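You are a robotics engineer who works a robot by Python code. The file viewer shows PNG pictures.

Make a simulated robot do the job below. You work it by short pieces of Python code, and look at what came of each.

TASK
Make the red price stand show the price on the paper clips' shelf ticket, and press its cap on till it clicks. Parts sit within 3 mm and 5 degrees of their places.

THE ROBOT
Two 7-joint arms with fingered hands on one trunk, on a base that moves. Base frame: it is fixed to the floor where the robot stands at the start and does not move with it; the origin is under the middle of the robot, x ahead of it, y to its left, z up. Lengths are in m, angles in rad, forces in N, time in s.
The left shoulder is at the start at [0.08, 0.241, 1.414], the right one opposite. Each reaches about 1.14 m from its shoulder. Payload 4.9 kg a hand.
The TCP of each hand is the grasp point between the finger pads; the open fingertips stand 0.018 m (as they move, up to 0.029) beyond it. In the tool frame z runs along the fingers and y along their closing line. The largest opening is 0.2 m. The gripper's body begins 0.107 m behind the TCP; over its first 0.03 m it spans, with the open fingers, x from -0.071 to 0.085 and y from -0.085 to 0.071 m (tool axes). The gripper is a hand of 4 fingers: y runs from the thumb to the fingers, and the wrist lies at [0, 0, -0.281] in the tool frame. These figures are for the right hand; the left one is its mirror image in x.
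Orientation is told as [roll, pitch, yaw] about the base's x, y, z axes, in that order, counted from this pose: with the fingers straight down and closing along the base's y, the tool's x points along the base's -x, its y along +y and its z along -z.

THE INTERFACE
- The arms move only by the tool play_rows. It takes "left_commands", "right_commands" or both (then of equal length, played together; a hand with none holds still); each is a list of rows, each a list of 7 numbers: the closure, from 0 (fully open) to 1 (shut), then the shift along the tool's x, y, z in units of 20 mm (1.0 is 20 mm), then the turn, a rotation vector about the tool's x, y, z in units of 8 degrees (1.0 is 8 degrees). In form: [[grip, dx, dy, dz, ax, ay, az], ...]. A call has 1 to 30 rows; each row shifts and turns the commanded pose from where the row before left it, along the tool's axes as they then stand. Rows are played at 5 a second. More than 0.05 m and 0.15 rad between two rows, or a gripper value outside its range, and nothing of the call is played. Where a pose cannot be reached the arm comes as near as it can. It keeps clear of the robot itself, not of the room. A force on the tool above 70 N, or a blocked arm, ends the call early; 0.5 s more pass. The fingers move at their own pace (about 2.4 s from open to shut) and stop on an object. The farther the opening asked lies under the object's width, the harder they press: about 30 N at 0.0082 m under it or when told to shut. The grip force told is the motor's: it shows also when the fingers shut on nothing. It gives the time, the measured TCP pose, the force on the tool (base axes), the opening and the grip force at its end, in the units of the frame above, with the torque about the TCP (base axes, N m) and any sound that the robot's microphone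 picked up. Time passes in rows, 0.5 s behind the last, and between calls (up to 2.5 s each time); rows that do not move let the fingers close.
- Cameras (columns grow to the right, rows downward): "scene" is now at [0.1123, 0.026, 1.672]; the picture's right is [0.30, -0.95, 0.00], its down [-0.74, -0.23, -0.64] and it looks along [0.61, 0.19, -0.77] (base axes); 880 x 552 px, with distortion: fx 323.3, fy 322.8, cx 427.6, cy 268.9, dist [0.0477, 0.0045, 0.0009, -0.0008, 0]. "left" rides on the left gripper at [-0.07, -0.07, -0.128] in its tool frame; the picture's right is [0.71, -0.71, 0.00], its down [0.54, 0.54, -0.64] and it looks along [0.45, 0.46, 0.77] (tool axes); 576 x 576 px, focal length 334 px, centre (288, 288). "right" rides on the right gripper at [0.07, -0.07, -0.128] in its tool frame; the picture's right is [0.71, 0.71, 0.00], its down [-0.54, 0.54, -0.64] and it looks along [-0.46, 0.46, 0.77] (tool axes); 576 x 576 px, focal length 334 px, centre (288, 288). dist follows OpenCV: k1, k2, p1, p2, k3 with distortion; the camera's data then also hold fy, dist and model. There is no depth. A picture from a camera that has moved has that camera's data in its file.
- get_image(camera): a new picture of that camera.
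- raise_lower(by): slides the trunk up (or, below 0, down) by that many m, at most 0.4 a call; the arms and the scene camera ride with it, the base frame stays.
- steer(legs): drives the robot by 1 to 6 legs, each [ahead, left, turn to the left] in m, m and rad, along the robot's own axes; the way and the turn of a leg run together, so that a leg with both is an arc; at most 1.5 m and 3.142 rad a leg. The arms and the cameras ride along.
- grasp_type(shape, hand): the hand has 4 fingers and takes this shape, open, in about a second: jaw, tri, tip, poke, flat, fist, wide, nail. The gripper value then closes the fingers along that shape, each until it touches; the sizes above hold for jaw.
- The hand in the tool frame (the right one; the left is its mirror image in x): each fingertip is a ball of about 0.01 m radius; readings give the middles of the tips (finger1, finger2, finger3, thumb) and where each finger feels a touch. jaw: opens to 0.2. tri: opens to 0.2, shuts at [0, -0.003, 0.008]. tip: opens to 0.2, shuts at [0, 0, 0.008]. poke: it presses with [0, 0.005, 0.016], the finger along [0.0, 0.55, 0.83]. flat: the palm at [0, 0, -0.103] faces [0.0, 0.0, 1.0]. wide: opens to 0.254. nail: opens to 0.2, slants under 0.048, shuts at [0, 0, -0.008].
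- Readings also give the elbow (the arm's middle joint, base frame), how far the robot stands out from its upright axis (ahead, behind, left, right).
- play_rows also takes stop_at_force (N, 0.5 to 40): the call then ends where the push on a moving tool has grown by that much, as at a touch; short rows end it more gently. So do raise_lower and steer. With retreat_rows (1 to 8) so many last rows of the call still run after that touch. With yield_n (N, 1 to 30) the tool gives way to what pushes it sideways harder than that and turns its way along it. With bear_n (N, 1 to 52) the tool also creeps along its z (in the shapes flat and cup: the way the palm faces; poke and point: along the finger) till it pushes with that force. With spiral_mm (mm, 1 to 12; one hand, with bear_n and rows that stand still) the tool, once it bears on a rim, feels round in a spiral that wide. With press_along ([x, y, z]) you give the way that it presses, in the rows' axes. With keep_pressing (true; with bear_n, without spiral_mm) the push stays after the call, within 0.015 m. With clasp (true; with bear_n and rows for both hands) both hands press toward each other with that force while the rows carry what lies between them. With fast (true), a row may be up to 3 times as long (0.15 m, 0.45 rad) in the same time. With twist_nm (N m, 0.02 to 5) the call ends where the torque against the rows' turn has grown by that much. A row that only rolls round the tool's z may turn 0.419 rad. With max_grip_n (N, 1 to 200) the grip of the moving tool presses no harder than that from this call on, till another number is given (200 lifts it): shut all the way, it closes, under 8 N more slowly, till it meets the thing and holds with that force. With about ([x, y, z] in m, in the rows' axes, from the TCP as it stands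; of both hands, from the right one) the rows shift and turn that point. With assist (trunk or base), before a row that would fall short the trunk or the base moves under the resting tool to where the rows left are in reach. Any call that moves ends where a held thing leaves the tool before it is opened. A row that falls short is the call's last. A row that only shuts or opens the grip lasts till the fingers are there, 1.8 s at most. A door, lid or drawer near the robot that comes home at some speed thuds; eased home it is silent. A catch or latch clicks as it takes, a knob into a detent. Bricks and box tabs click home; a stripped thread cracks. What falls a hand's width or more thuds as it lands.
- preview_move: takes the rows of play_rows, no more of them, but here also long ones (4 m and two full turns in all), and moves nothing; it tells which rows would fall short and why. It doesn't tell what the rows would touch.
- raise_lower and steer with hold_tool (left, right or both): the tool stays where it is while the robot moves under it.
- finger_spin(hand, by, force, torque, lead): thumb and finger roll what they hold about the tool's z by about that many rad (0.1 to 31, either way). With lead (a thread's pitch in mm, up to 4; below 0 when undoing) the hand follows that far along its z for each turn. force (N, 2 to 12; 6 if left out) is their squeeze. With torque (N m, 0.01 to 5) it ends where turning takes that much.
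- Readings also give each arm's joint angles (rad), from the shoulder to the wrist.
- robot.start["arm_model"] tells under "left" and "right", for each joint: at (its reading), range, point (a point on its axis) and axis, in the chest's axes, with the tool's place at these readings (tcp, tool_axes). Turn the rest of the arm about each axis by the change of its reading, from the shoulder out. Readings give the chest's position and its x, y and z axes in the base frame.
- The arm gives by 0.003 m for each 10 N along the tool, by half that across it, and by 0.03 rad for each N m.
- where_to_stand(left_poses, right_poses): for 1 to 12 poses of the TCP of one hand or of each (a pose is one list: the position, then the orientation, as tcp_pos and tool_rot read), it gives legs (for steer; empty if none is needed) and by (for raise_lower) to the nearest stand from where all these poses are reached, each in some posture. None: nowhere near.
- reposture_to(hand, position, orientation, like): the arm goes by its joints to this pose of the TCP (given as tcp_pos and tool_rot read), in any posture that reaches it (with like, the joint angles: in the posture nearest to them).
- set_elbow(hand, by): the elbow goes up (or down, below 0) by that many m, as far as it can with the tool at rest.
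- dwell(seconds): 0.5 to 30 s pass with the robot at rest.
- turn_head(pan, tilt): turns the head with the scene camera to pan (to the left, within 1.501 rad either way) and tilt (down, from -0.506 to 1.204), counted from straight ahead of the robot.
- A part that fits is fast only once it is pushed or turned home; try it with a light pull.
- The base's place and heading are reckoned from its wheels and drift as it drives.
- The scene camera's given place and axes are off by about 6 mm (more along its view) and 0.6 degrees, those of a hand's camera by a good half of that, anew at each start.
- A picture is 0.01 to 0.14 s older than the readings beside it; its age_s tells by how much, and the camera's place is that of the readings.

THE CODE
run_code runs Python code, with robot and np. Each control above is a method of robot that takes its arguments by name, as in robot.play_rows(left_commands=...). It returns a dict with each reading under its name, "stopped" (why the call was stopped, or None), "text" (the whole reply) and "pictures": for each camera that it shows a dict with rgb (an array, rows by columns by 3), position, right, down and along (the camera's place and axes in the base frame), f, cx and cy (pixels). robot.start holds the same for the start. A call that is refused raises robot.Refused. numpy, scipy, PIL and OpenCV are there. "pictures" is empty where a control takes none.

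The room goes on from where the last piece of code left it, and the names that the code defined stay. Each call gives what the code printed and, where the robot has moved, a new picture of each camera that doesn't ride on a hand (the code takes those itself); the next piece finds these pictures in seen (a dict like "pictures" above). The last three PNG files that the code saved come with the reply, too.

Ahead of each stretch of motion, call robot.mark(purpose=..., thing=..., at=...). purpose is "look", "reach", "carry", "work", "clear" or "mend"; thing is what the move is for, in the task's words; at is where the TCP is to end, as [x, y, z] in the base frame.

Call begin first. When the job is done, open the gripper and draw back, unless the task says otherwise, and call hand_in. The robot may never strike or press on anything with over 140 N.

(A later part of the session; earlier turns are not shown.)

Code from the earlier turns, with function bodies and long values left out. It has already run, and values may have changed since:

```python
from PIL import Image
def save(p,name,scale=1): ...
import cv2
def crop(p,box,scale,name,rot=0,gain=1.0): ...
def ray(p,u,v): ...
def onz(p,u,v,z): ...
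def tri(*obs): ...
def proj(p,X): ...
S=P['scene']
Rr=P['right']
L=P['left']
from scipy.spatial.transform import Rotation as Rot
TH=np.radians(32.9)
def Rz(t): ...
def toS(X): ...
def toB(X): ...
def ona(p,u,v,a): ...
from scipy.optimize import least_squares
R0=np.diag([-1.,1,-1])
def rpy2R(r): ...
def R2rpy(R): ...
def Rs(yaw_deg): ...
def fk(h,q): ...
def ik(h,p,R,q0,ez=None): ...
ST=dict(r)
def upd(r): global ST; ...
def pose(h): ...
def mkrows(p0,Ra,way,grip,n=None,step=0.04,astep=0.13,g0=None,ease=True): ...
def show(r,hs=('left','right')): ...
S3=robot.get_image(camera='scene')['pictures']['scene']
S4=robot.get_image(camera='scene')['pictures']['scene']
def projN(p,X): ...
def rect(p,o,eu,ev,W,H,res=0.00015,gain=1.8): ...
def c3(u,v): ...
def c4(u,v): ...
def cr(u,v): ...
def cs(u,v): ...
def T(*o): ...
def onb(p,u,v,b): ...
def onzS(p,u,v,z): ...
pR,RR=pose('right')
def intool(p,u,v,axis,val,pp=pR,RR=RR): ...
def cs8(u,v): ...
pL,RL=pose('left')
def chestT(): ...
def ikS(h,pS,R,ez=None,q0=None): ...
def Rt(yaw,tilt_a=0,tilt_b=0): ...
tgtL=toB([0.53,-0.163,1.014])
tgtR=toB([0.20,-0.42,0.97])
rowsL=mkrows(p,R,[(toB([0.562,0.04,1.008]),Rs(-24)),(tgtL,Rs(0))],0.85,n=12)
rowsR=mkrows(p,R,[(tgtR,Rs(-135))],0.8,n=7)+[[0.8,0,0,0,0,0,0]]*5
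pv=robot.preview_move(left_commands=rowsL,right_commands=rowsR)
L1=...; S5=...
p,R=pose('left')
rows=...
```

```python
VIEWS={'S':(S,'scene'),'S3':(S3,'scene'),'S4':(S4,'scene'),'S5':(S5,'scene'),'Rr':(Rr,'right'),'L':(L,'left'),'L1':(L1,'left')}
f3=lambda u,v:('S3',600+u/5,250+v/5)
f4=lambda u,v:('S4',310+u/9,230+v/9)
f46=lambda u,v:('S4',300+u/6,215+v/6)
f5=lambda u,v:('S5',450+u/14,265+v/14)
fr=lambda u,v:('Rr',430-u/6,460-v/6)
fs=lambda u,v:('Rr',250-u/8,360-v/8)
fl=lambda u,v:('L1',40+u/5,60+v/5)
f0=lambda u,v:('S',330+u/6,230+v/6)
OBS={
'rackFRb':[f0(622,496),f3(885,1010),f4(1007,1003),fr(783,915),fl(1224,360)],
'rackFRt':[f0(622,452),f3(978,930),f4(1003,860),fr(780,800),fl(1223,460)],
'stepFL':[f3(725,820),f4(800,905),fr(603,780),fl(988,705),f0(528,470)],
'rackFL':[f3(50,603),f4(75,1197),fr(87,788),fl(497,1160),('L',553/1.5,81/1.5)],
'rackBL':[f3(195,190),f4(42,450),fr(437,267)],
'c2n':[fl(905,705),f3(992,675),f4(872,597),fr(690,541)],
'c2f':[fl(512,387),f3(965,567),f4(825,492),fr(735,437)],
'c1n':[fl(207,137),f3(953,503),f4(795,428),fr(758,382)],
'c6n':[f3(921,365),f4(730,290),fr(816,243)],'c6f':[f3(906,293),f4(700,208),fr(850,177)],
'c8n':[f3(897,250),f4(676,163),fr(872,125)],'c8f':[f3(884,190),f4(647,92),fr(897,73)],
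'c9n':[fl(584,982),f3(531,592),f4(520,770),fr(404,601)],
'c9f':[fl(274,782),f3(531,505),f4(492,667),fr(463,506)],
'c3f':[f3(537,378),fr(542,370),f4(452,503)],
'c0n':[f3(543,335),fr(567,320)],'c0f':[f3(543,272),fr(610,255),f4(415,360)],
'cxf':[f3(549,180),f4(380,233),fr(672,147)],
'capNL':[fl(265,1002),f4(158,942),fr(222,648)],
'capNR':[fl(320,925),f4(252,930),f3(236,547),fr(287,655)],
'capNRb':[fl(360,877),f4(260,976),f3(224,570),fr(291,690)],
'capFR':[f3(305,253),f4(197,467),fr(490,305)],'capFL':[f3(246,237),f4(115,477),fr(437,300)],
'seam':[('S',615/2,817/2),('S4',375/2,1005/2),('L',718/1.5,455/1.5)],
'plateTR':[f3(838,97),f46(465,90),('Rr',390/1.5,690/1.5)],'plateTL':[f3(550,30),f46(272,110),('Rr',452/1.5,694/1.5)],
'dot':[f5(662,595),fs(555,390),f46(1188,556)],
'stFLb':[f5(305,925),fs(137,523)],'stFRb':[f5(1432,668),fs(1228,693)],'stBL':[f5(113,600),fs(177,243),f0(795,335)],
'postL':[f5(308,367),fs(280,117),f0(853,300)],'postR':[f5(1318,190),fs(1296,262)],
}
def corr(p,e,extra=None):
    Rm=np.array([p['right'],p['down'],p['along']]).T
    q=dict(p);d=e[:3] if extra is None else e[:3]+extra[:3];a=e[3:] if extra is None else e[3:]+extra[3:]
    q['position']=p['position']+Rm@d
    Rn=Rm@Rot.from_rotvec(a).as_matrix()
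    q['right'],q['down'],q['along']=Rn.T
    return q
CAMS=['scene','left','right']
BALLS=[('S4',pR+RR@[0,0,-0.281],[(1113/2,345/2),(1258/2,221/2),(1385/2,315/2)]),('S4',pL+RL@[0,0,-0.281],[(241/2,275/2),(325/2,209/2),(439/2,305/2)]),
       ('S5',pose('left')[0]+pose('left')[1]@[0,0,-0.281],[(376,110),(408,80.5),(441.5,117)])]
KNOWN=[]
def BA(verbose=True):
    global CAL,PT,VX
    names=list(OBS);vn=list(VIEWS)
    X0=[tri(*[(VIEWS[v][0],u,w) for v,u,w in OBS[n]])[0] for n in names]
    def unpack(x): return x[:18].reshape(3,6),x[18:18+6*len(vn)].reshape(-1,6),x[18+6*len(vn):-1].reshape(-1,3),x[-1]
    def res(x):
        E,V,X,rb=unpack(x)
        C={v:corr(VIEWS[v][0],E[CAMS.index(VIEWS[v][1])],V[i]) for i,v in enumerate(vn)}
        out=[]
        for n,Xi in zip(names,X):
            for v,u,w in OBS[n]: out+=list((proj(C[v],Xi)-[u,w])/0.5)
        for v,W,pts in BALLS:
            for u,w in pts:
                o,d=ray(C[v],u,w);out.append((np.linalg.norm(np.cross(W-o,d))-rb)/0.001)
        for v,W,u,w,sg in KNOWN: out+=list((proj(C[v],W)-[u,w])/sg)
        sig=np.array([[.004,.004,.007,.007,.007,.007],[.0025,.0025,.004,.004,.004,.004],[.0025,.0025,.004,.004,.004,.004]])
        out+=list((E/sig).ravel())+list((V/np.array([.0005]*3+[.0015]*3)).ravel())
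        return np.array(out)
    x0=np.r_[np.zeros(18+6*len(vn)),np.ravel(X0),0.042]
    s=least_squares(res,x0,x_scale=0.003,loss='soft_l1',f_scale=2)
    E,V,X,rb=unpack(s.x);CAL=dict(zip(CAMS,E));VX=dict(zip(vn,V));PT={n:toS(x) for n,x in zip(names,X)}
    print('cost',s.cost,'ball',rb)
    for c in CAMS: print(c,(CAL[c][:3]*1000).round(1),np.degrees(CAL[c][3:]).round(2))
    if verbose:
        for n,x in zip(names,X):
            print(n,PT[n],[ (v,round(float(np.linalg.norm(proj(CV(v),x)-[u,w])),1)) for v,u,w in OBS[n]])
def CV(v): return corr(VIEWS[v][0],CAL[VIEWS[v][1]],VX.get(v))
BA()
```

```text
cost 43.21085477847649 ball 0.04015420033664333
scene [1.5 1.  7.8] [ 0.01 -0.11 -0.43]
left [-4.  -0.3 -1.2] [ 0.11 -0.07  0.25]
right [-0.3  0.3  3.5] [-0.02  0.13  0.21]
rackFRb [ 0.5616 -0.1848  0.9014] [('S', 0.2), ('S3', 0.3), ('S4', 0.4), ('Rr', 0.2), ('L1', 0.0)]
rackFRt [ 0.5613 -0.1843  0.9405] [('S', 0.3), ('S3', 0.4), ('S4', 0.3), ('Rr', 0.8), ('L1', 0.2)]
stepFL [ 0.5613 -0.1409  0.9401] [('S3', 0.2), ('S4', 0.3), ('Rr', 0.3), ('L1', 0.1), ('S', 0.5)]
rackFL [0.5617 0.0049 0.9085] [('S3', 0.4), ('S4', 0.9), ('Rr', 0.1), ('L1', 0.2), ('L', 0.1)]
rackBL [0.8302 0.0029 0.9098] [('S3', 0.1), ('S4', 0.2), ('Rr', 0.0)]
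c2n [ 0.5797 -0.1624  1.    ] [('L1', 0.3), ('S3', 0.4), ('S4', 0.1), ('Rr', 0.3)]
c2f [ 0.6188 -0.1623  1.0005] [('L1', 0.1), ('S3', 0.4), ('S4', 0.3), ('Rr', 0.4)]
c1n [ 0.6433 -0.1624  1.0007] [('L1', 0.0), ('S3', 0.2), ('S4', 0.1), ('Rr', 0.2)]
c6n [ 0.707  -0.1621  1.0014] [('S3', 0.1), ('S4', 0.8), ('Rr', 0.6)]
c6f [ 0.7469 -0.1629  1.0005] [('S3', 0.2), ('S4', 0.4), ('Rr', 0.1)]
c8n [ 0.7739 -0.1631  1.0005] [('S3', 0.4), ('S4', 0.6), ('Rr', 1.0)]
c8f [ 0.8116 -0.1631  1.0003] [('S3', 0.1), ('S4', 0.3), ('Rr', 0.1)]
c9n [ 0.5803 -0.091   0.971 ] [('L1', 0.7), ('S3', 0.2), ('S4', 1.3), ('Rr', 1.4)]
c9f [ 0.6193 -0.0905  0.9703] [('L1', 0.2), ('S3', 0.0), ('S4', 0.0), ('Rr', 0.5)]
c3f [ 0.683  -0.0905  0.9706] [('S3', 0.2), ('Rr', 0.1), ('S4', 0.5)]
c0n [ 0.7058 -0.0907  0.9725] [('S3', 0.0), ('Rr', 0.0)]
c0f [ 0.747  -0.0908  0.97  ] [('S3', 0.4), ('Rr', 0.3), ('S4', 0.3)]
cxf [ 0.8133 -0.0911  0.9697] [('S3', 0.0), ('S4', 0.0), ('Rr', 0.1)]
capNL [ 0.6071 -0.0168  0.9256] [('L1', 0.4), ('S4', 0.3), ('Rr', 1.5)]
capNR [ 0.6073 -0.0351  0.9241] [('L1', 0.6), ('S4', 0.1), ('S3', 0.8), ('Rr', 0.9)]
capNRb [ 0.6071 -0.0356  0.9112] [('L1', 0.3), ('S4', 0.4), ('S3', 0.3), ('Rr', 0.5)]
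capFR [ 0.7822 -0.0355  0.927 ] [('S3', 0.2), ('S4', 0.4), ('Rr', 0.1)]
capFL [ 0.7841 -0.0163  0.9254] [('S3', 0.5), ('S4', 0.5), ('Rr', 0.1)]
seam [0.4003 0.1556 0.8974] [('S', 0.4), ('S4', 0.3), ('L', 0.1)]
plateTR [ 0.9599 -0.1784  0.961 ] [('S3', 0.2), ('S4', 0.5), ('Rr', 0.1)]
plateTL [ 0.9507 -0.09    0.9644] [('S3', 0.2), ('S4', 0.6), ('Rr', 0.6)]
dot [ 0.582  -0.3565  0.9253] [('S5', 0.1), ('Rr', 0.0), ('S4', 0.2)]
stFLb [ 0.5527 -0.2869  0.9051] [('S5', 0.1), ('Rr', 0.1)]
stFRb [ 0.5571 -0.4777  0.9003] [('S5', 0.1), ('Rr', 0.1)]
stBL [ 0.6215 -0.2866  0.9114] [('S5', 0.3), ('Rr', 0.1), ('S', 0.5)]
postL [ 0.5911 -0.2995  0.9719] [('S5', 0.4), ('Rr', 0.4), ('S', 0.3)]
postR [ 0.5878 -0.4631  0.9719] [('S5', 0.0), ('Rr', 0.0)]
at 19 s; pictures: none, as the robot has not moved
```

```python
def cam(c):
    p=robot.get_image(camera=c)['pictures'][c]; return p
def cc(p,c): return corr(p,CAL[c])
def overlay(p,box,scale,name,pts=(),lines=(),gain=1.6):
    a=np.clip(p['rgb'].astype(float)*gain,0,255).astype(np.uint8)
    im=Image.fromarray(a).crop(box);im=np.array(im.resize((int(im.width*scale),int(im.height*scale)),Image.BICUBIC))
    f=lambda X:tuple(int(round(v)) for v in (proj(p,X)-box[:2])*scale)
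    for X in pts: cv2.circle(im,f(X),3,(255,255,0),-1)
    for A,B in lines: cv2.line(im,f(A),f(B),(0,255,0),1,cv2.LINE_AA)
    Image.fromarray(im).save(name)
def tips(h='left'):
    p,R=pose(h);return [p+R@np.array(t) for t in ST[h+'_fingertips']]
def goL(way,grip,n=None,hold=0,step=0.04,astep=0.13,g0=None,**kw):
    p,R=pose('left')
    rows=mkrows(p,R,[(toB(w[0]),w[1]) for w in way],grip,n=n,step=step,astep=astep,g0=g0)+[[grip,0,0,0,0,0,0]]*hold
    r=upd(robot.play_rows(left_commands=rows,**kw));show(r,('left',));return r
robot.mark(purpose='reach',thing='digit card 2',at=toB([0.5993,-0.1624,1.0015]).tolist())
goL([([0.59,-0.1624,1.010],Rs(0)),([0.5993,-0.1624,1.0015],Rs(0))],0.85,step=0.02)
print(ST['left_fingertips'])
L2=cam('left');stL2=dict(ST)
overlay(cc(L2,'left'),(130,100,450,420),4,'a.png',pts=[tips()[1],tips()[3]]+[toB(PT[k]) for k in ['c2n','c2f','c9n','rackFRt','rackFL']])
```

```text
stopped None t 20.1
left tcpS [ 0.5991 -0.1631  1.0048] rpyS [-0.17 -0.11 -0.13] F [ 0.5  0.8 -0.4] M [ 0.03  0.03 -0.01] w 0.0288 gf 0.0 elbowS [0.6057 0.2489 1.2305] q [0.894, 1.929, -1.316, 1.943, -1.15, 1.66, 0.115]
   left joints allow a turn about the tool's z of [3.142, -1.047]
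[[-0.1456, -0.0002, -0.013], [0.0, 0.0246, 0.0078], [0.146, 0.0, -0.0129], [0.0, -0.0247, 0.0091]]
at 20 s; pictures: scene, a.png
```

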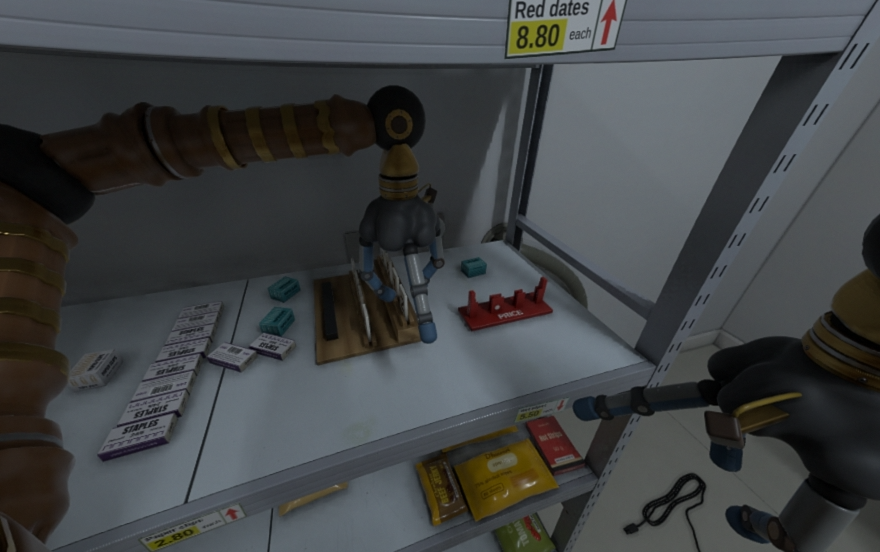

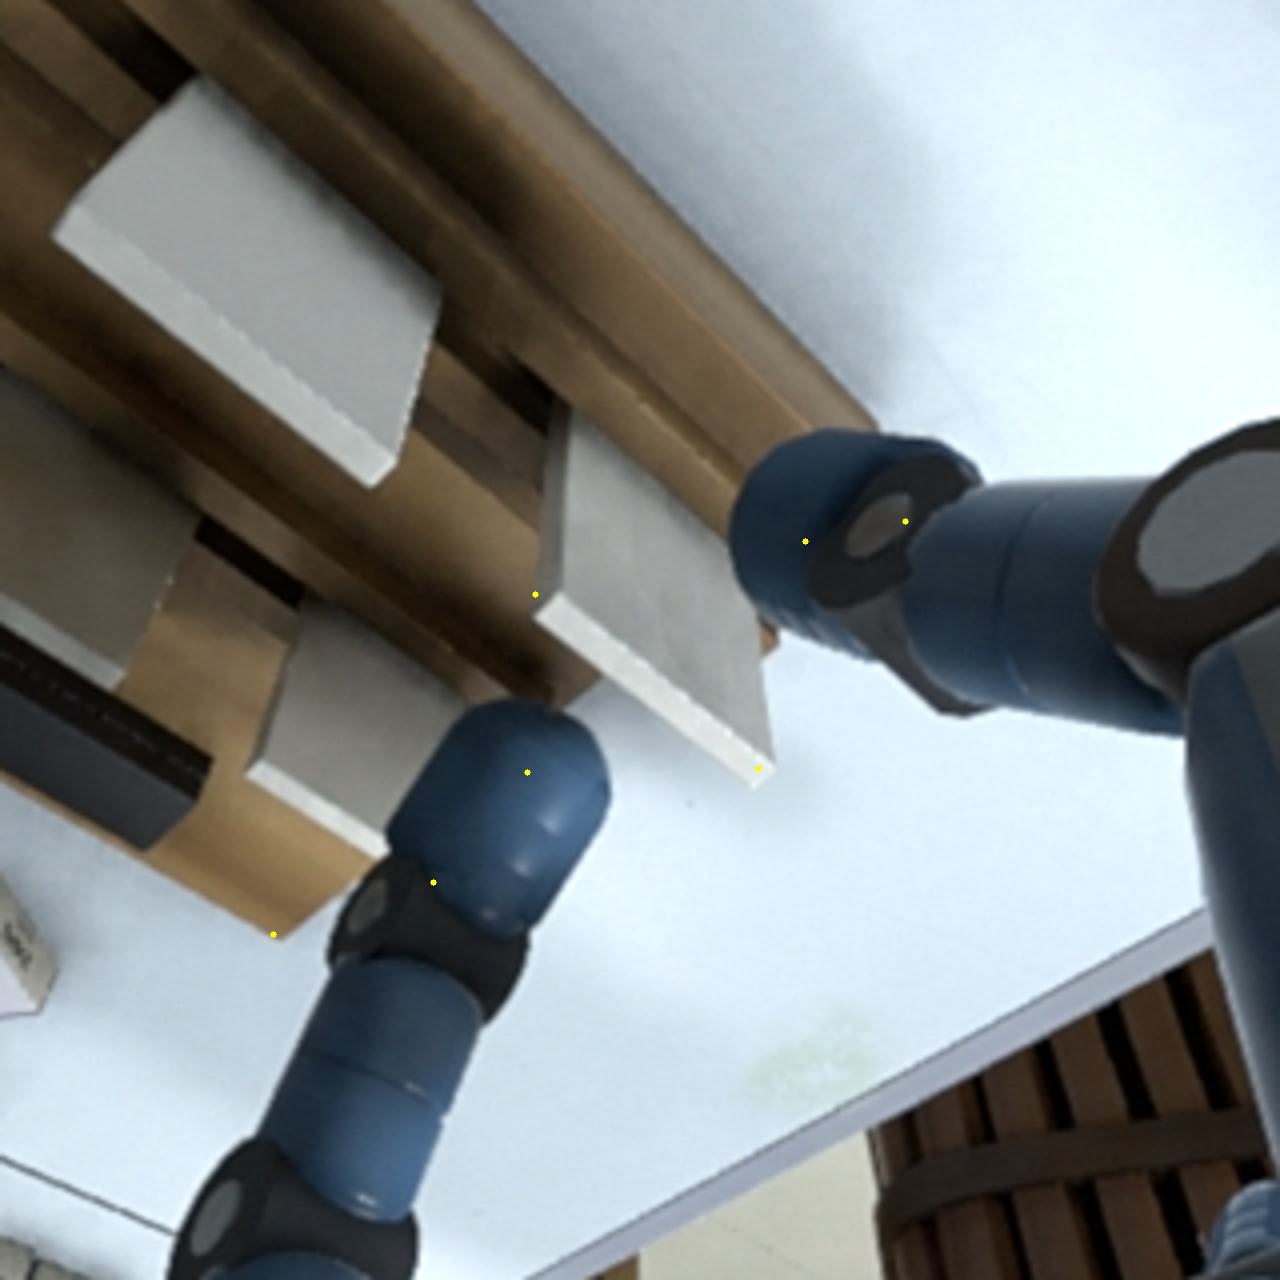

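```python
VIEWS['L2']=(L2,'left')
g2=lambda u,v:('L2',130+u/4,100+v/4)
OBS['c2n'].append(g2(765,779));OBS['c2f'].append(g2(547,604));OBS['c1n'].append(g2(385,476));OBS['c9f'].append(g2(255,768));OBS['rackFL'].append(g2(278,939))
OBS['capNL'].append(g2(145,851));OBS['capNR'].append(g2(198,800));OBS['capNRb'].append(g2(213,760))
OBS['c1f']=[g2(65,222),f3(933,420),f4(757,342),fr(795,298)]
BA(False)
for k in ['c2n','c2f','c1n','c1f','c8n','c8f','c0n','c0f','c9f','postL','postR','plateTR','rackFRb','rackFRt']: print(k,PT[k])
print(toS(cam('left')['position'])-toS(L2['position']))
```

```text
cost 50.48239089240877 ball 0.040179040669673115
scene [1.4 1.1 7.8] [ 0.02 -0.09 -0.43]
left [-4.1 -0.5 -1.2] [ 0.14 -0.1   0.31]
right [-0.2  0.2  3.6] [-0.04  0.12  0.22]
c2n [ 0.5793 -0.1624  1.0005]
c2f [ 0.6183 -0.1624  1.0008]
c1n [ 0.6426 -0.1627  1.0014]
c1f [ 0.6813 -0.1626  1.0011]
c8n [ 0.7732 -0.1633  1.0011]
c8f [ 0.8108 -0.1633  1.0008]
c0n [ 0.7052 -0.0909  0.973 ]
c0f [ 0.7464 -0.0911  0.9705]
c9f [ 0.6187 -0.091   0.9709]
postL [ 0.5907 -0.2994  0.9724]
postR [ 0.587  -0.4627  0.9726]
plateTR [ 0.9588 -0.1786  0.9617]
rackFRb [ 0.5611 -0.1849  0.9021]
rackFRt [ 0.5609 -0.1843  0.9411]
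[0. 0. 0.]
at 20 s; pictures: none, as the robot has not moved
```

```python
def rel(dS,grip,n=1,hold=0,**kw):
    p,R=pose('left');d=R.T@toB(dS)/0.02/n
    r=upd(robot.play_rows(left_commands=[[grip]+d.tolist()+[0,0,0]]*n+[[grip,0,0,0,0,0,0]]*hold,**kw));show(r,('left',));return r
p,R=pose('left');d=R.T@toB([0,0.0005,-0.0035])/0.02
r=upd(robot.play_rows(left_commands=[[0.87]+d.tolist()+[0,0,0],[1,0,0,0,0,0,0],[1,0,0,0,0,0,0]],max_grip_n=15));show(r,('left',))
print(r['text'])
L3=cam('left');stL3=dict(ST)
overlay(cc(L3,'left'),(130,100,450,420),4,'a.png',pts=[tips()[1],tips()[3]]+[toB(PT[k]) for k in ['c2n','c2f','c1n','c1f']])
```

```text
stopped None t 22.5
left tcpS [ 0.5988 -0.1642  1.0022] rpyS [-0.06 -1.03 -0.07] F [1.  0.4 3.1] M [-0.   -0.46  0.01] w 0.0022 gf 14.9 elbowS [0.6041 0.2507 1.2313] q [0.894, 1.932, -1.319, 1.951, -1.162, 1.655, 0.122]
   left_mean force [0.24, 0.39, 1.39]
   left_touch [[-0.1328, -0.0002, 0.0042], [0.0002, 0.004, 0.0083], None, [0.0003, -0.0008, 0.0068]]
   right_mean force [0.05, -0.18, -0.04]
   left joints allow a turn about the tool's z of [3.142, -1.222]
time: 22.5
left_tcp_pos: [0.592, 0.1874, 1.0022]
left_tool_rot: [-0.001, -0.018, 0.573]
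left_contact_force: [0.6, 0.9, 3.1]
left_mean force: [0.24, 0.39, 1.39]
left_moment: [0.25, -0.39, 0.01]
left_grip_width: 0.0022
left_gripper_force: 14.9
left_shape: tip
left_fingertips: [[-0.1332, 0.0003, -0.0027], [0.0001, 0.0103, 0.0077], [0.1266, 0.0006, 0.0014], [-0.0006, -0.0079, 0.0065]]
left_touch: [[-0.1328, -0.0002, 0.0042], [0.0002, 0.004, 0.0083], -, [0.0003, -0.0008, 0.0068]]
left_joint angles: [0.894, 1.932, -1.319, 1.951, -1.162, 1.655, 0.122]
left_elbow: [0.371, 0.5386, 1.2313]
right_tcp_pos: [0.3942, -0.2426, 0.9703]
right_tool_rot: [-0.002, 0.002, -1.789]
right_contact_force: [-0.5, -0.7, 0.8]
right_mean force: [0.05, -0.18, -0.04]
right_moment: [0.0, 0.01, 0.02]
right_grip_width: 0.0393
right_gripper_force: 0.2
right_shape: tip
right_fingertips: [[0.1456, -0.0001, -0.0142], [0.0, 0.0298, 0.0077], [-0.1464, -0.0001, -0.0144], [-0.0003, -0.0305, 0.0075]]
right_joint angles: [1.203, 1.777, -1.065, 2.47, 2.096, -1.703, 1.573]
right_elbow: [0.2701, -0.6352, 1.1777]
left joints allow a turn about the tool's z of: [3.142, -1.222]
trunk travel left (down, up): [-0.082, 0.758]
robot x, y, heading: [-0.001, 0.0012, 0.004]
stands out: [0.72, 0.3, 0.618, 0.705]
chest position: [0.0049, -0.0011, 1.0643]
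chest axes: [[1.0, 0.0, -0.0035], [0.0, 1.0, 0.0004], [0.0035, -0.0004, 1.0]]
head pan, tilt: [0.251, 0.552]
at 22 s; pictures: scene, a.png
```

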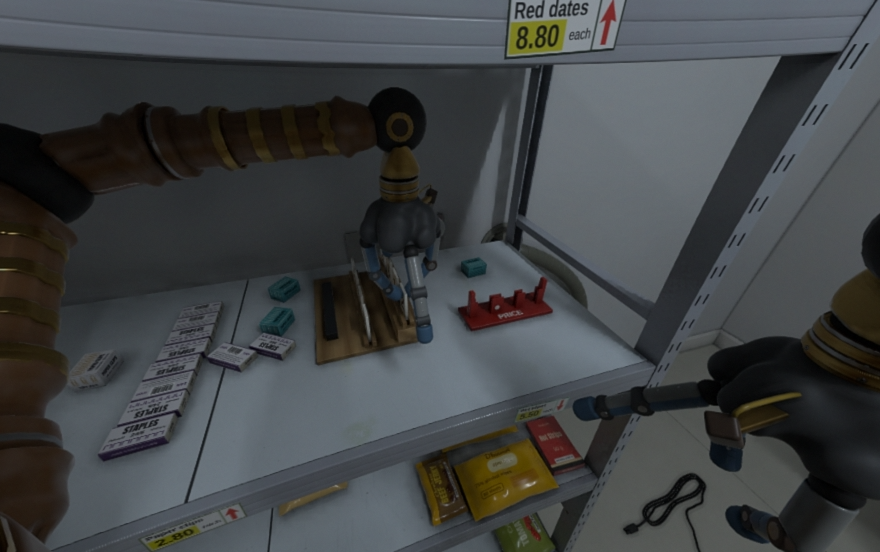

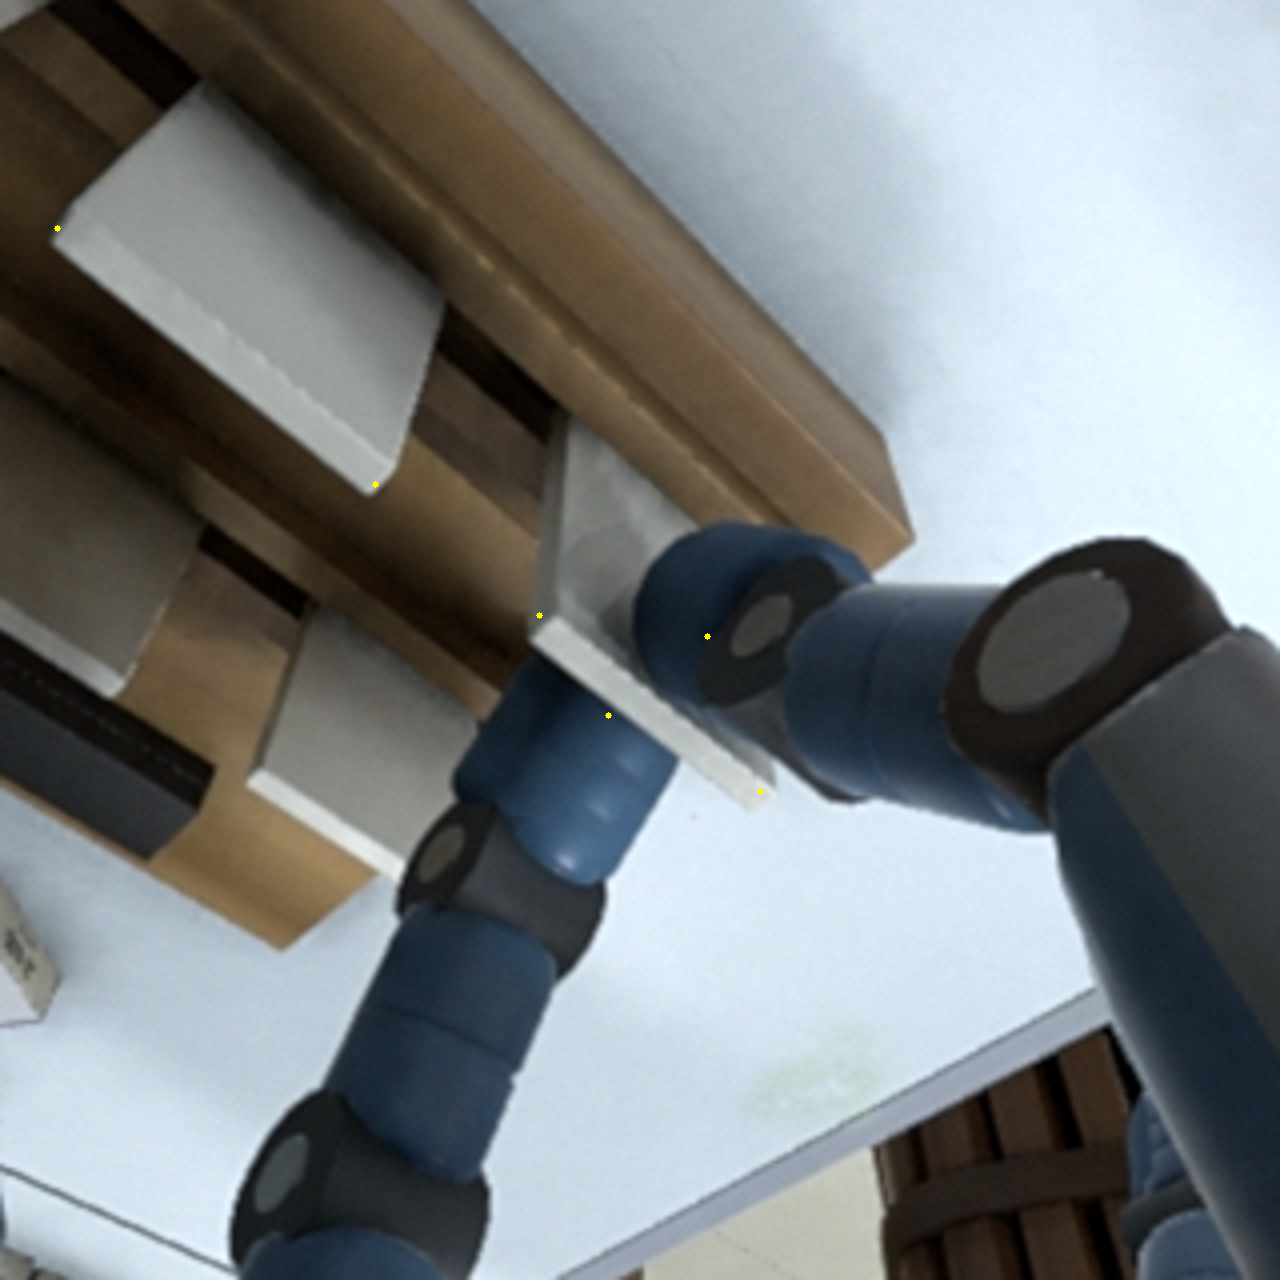

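```python
robot.mark(purpose='carry',thing='digit card 2',at=toB([0.565,-0.328,1.016]).tolist())
d=Rs(0).T@toB([0,0,0.0075])/0.02
r=upd(robot.play_rows(left_commands=[[1]+d.tolist()+[0,0,0]]*2,max_grip_n=7));show(r,('left',))
print(ST['left_fingertips'])
L4=cam('left');stL4=dict(ST)
overlay(cc(L4,'left'),(130,100,450,420),4,'a.png',pts=[tips()[1],tips()[3]]+[toB(PT[k]) for k in ['c1n','c1f']])
```

```text
stopped None t 23.4
left tcpS [ 0.5983 -0.1645  1.0159] rpyS [-0.   -0.29 -0.01] F [-0.2 -0.3 -0.5] M [-0.02  0.01 -0.02] w 0.0009 gf 7.1 elbowS [0.6059 0.2484 1.2366] q [0.892, 1.944, -1.304, 1.93, -1.134, 1.674, 0.113]
   left_touch [None, [-0.0001, 0.0038, 0.0082], None, [0.0001, -0.0021, 0.0083]]
   left joints allow a turn about the tool's z of [3.142, -1.047]
[[-0.1181, 0.0003, 0.005], [0.0007, 0.0106, 0.0077], [0.1146, 0.0, 0.006], [0.0008, -0.0086, 0.0085]]
at 23 s; pictures: scene, a.png
```

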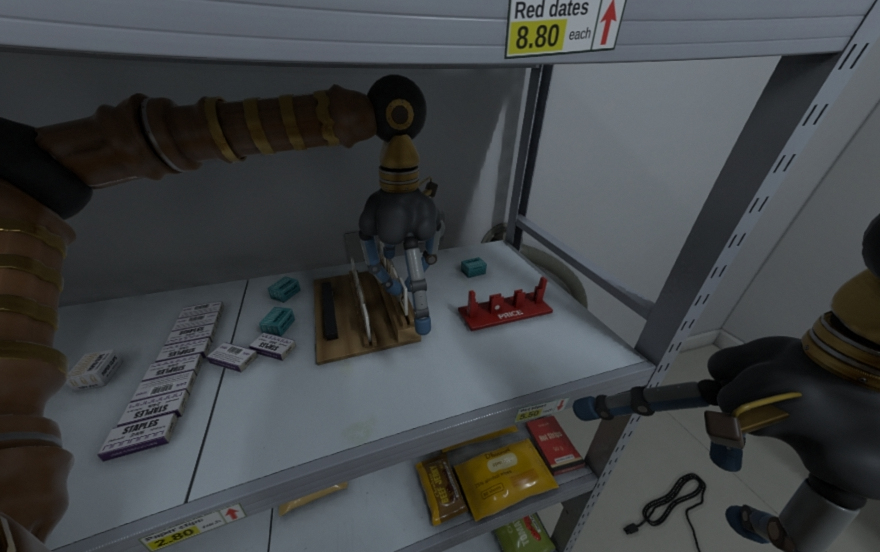

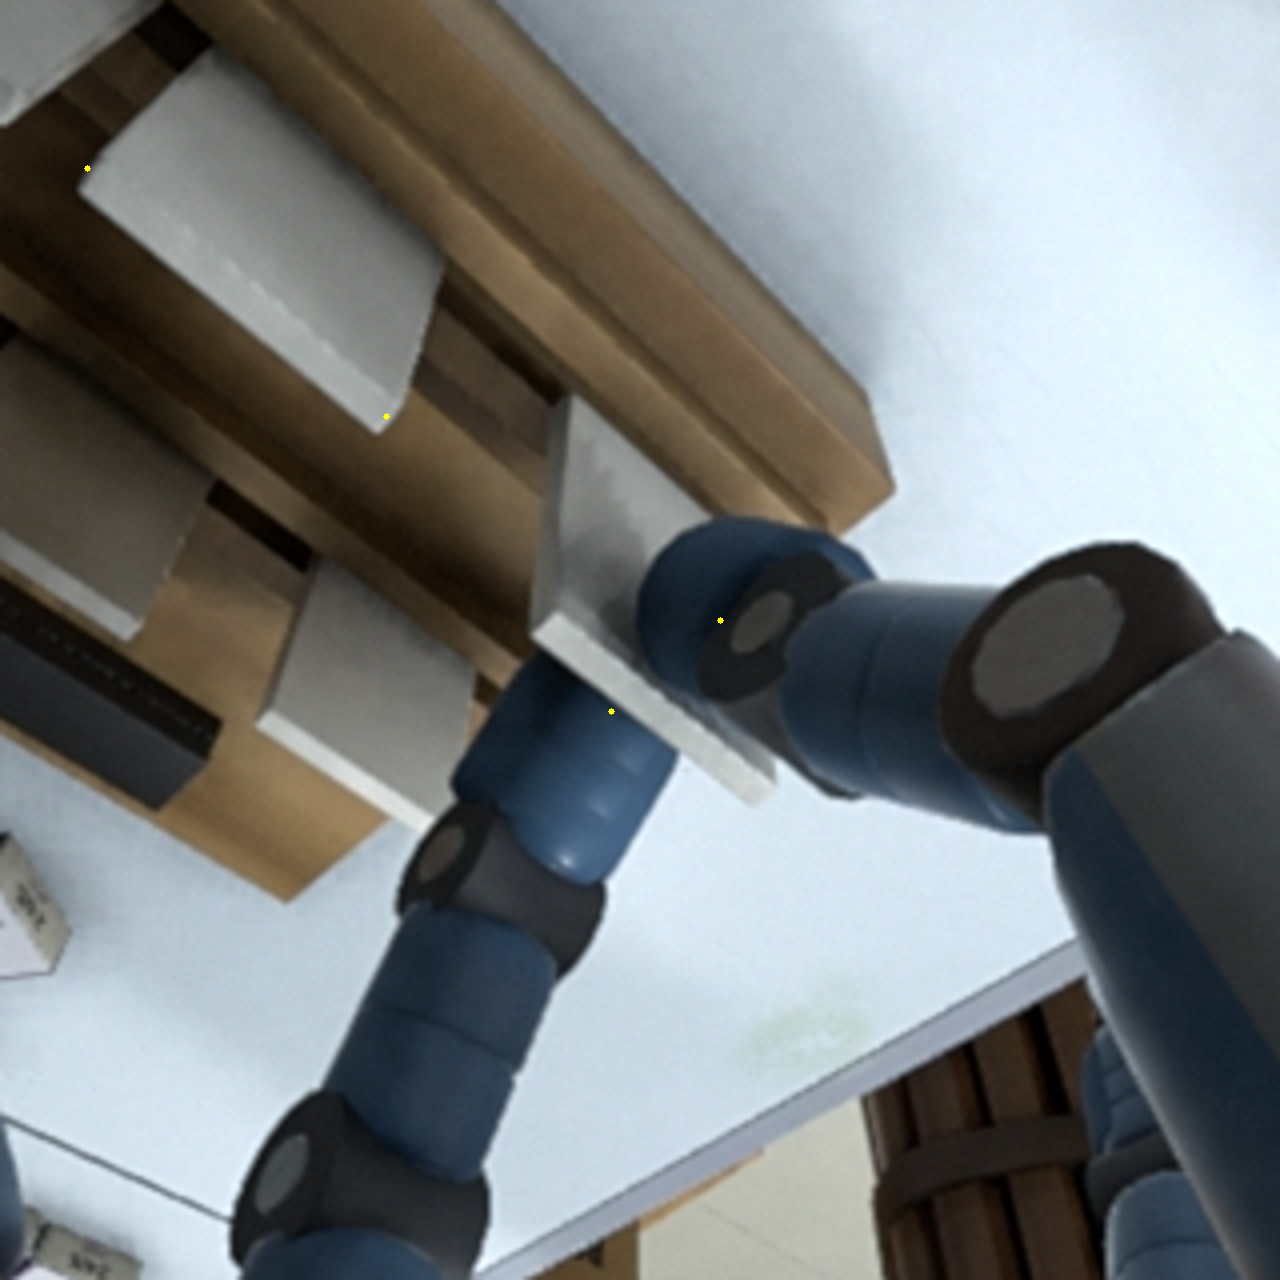

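```python
r=robot.get_image(camera='left');print(r['text'])
L5=r['pictures']['left']
crop(L5,(0,0,576,576),2,'a.png',0,1.6)
S6=cam('scene');crop(S6,(330,200,480,360),8,'b.png',0,2)
```

```text
taken
at 23 s; pictures: a.png, b.png
```

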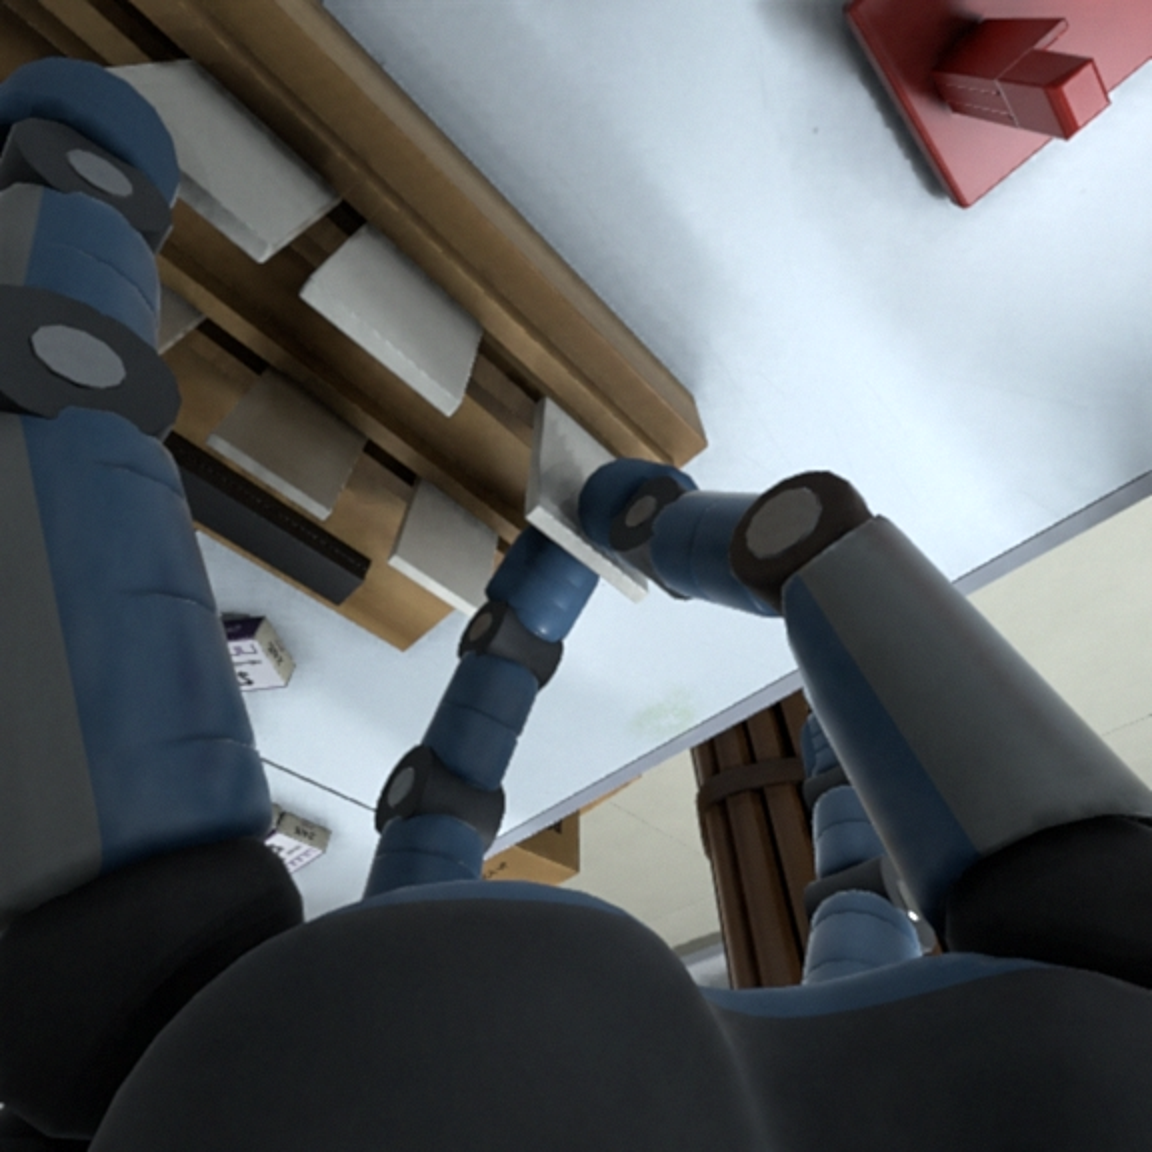

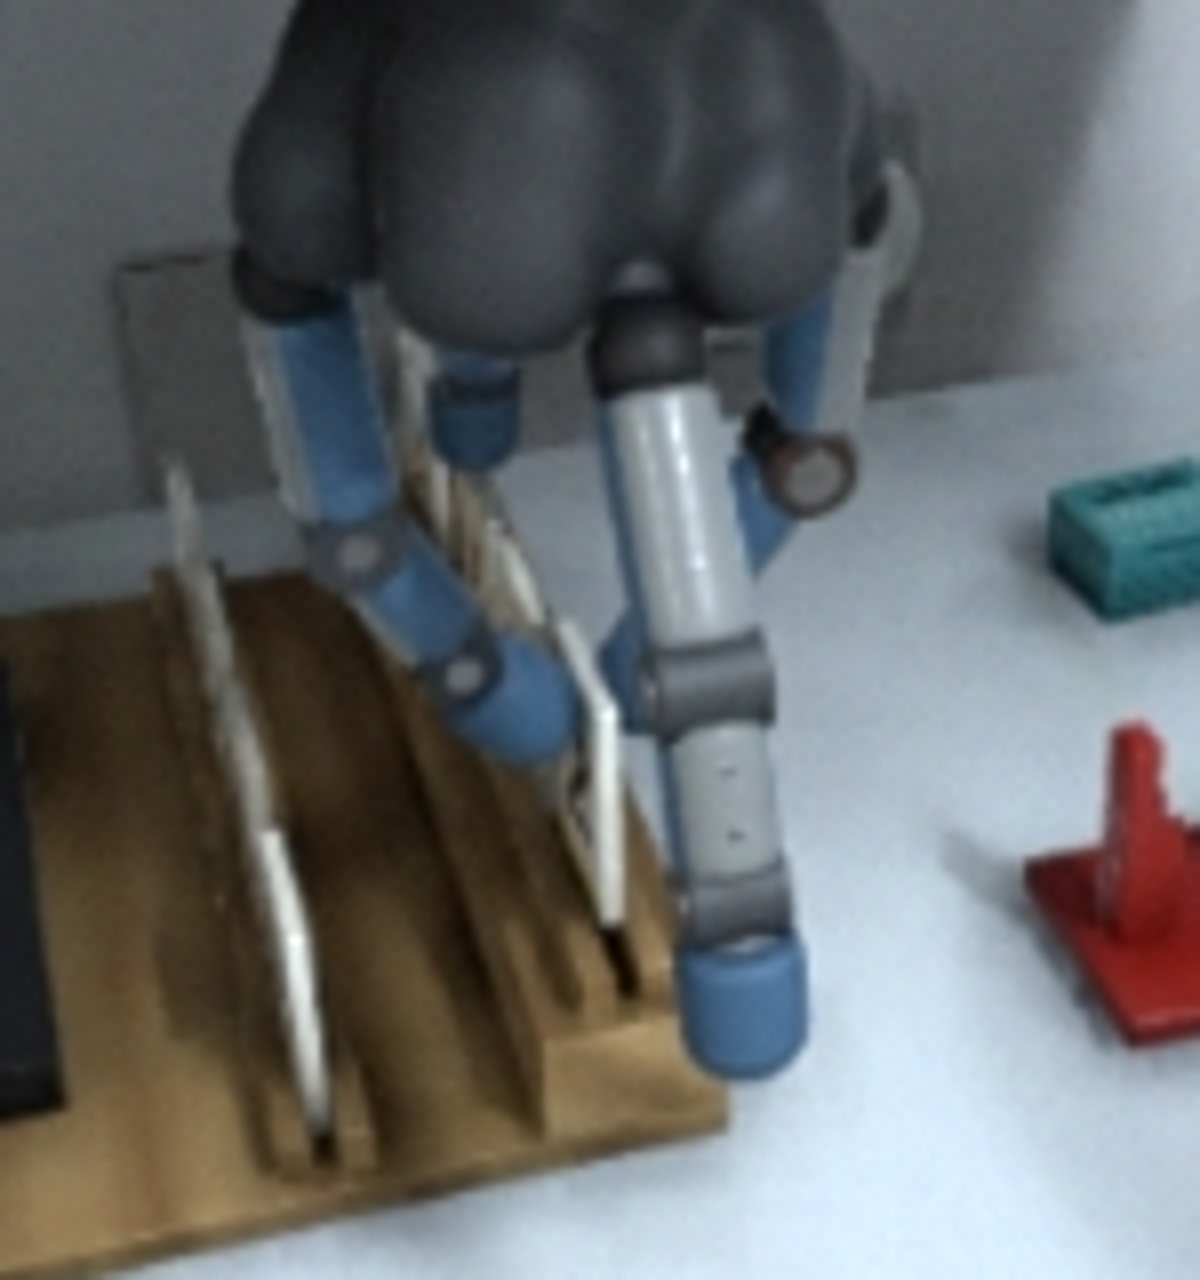

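```python
c2v=CV('L2');c4v=cc(L4,'left')
print('rail occl',ona(c2v,130+570/4,100+402/4,0.619),onb(c2v,130+570/4,100+402/4,-0.1644))
p4,R4=pose('left')
for nm,u,v,y in [('top far back',555,612,-0.001),('top far front',533,637,0.003),('top near back',777,785,-0.001),('top near front',756,806,0.003),('bot far back',573,392,-0.001),('bot far front',551,408,0.003)]:
    X=intool(c4v,130+u/4,100+v/4,1,y,p4,R4);print(nm,X,toS(p4+R4@X))
crop(L5,(410,0,576,120),8,'a.png',0,1.5)
```

```text
rail occl [ 0.619  -0.1647  0.9505] [ 0.6188 -0.1644  0.9497]
top far back [-0.0192 -0.001  -0.0025] [ 0.6175 -0.1655  1.0185]
top far front [-0.0189  0.003  -0.0031] [ 0.6172 -0.1615  1.0191]
top near back [ 0.0189 -0.001  -0.0017] [ 0.5795 -0.1655  1.0175]
top near front [ 0.0193  0.003  -0.0022] [ 0.579  -0.1615  1.018 ]
bot far back [-0.0189 -0.001   0.0552] [ 0.6175 -0.1655  0.9608]
bot far front [-0.0196  0.003   0.0549] [ 0.6182 -0.1615  0.9611]
at 23 s; pictures: a.png
```

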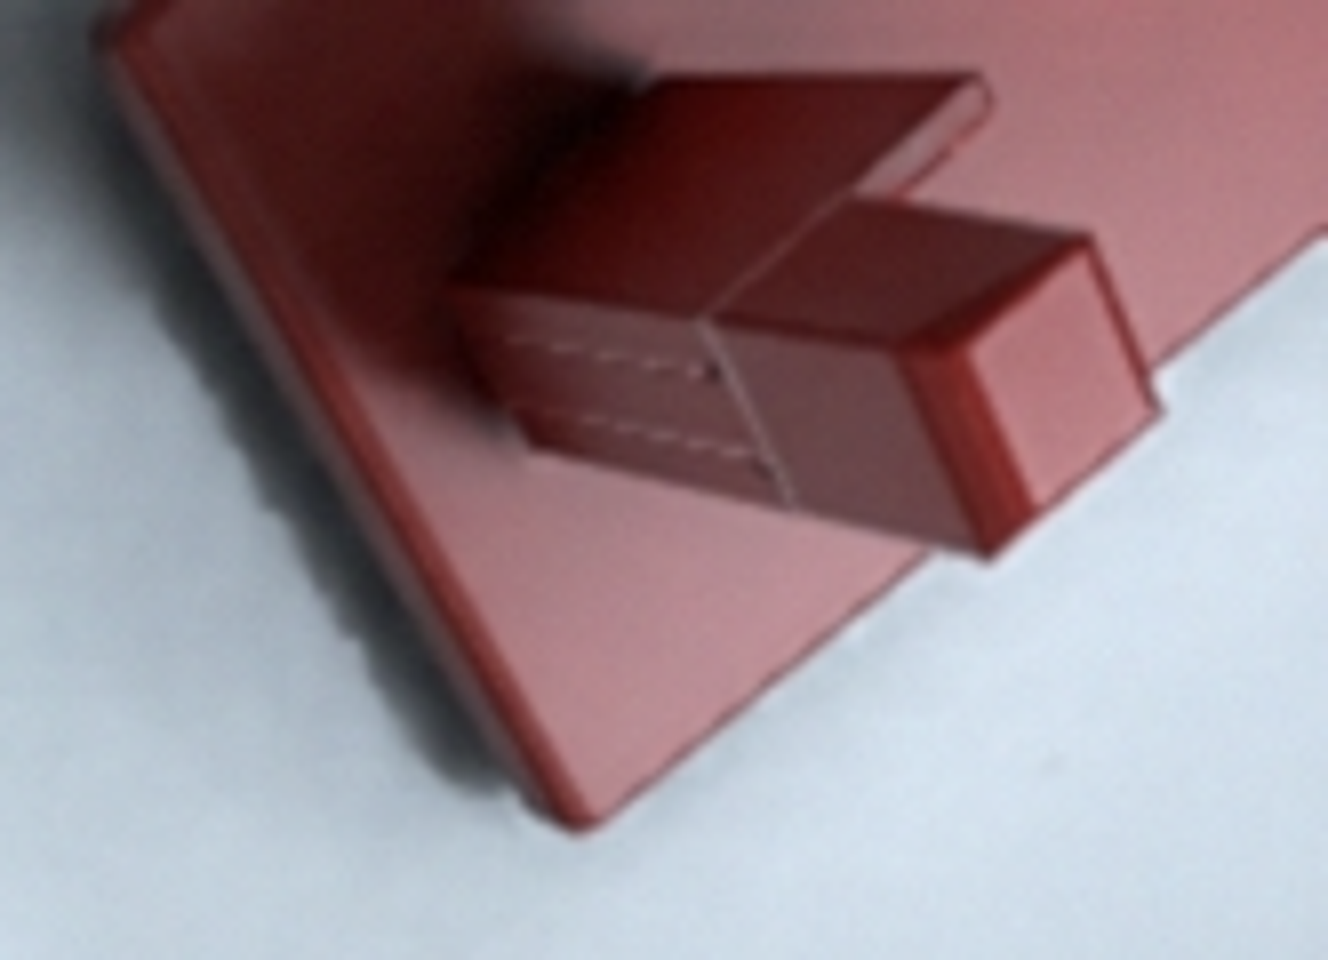

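```python
goL([([0.59,-0.21,1.0175],Rs(10)),([0.568,-0.275,1.0175],Rs(50)),([0.568,-0.328,1.0175],Rs(90))],1.0,step=0.025,astep=0.13)
print(ST['left_fingertips'])
L6=cam('left');stL6=dict(ST);S7=cam('scene')
crop(L6,(0,0,576,576),2,'a.png',0,1.4);crop(S7,(420,230,580,345),9,'b.png',0,2)
```

```text
stopped None t 26.7
left tcpS [ 0.567  -0.3273  1.0178] rpyS [-0.11  0.29 90.23] F [-0.4  0.1  0.5] M [ 0.01 -0.02  0.03] w 0.0008 gf 7.1 elbowS [0.6058 0.0849 1.2408] q [0.496, 1.962, -1.424, 1.637, -1.176, 1.676, 1.77]
   left_touch [None, [-0.0005, 0.0037, 0.0085], None, [0.0, -0.0012, 0.0086]]
   left joints allow a turn about the tool's z of [4.712, -1.222]
[[-0.1155, -0.0002, 0.0059], [0.0007, 0.0106, 0.0077], [0.1146, 0.0, 0.006], [0.0008, -0.0086, 0.0085]]
at 27 s; pictures: scene, a.png, b.png
```

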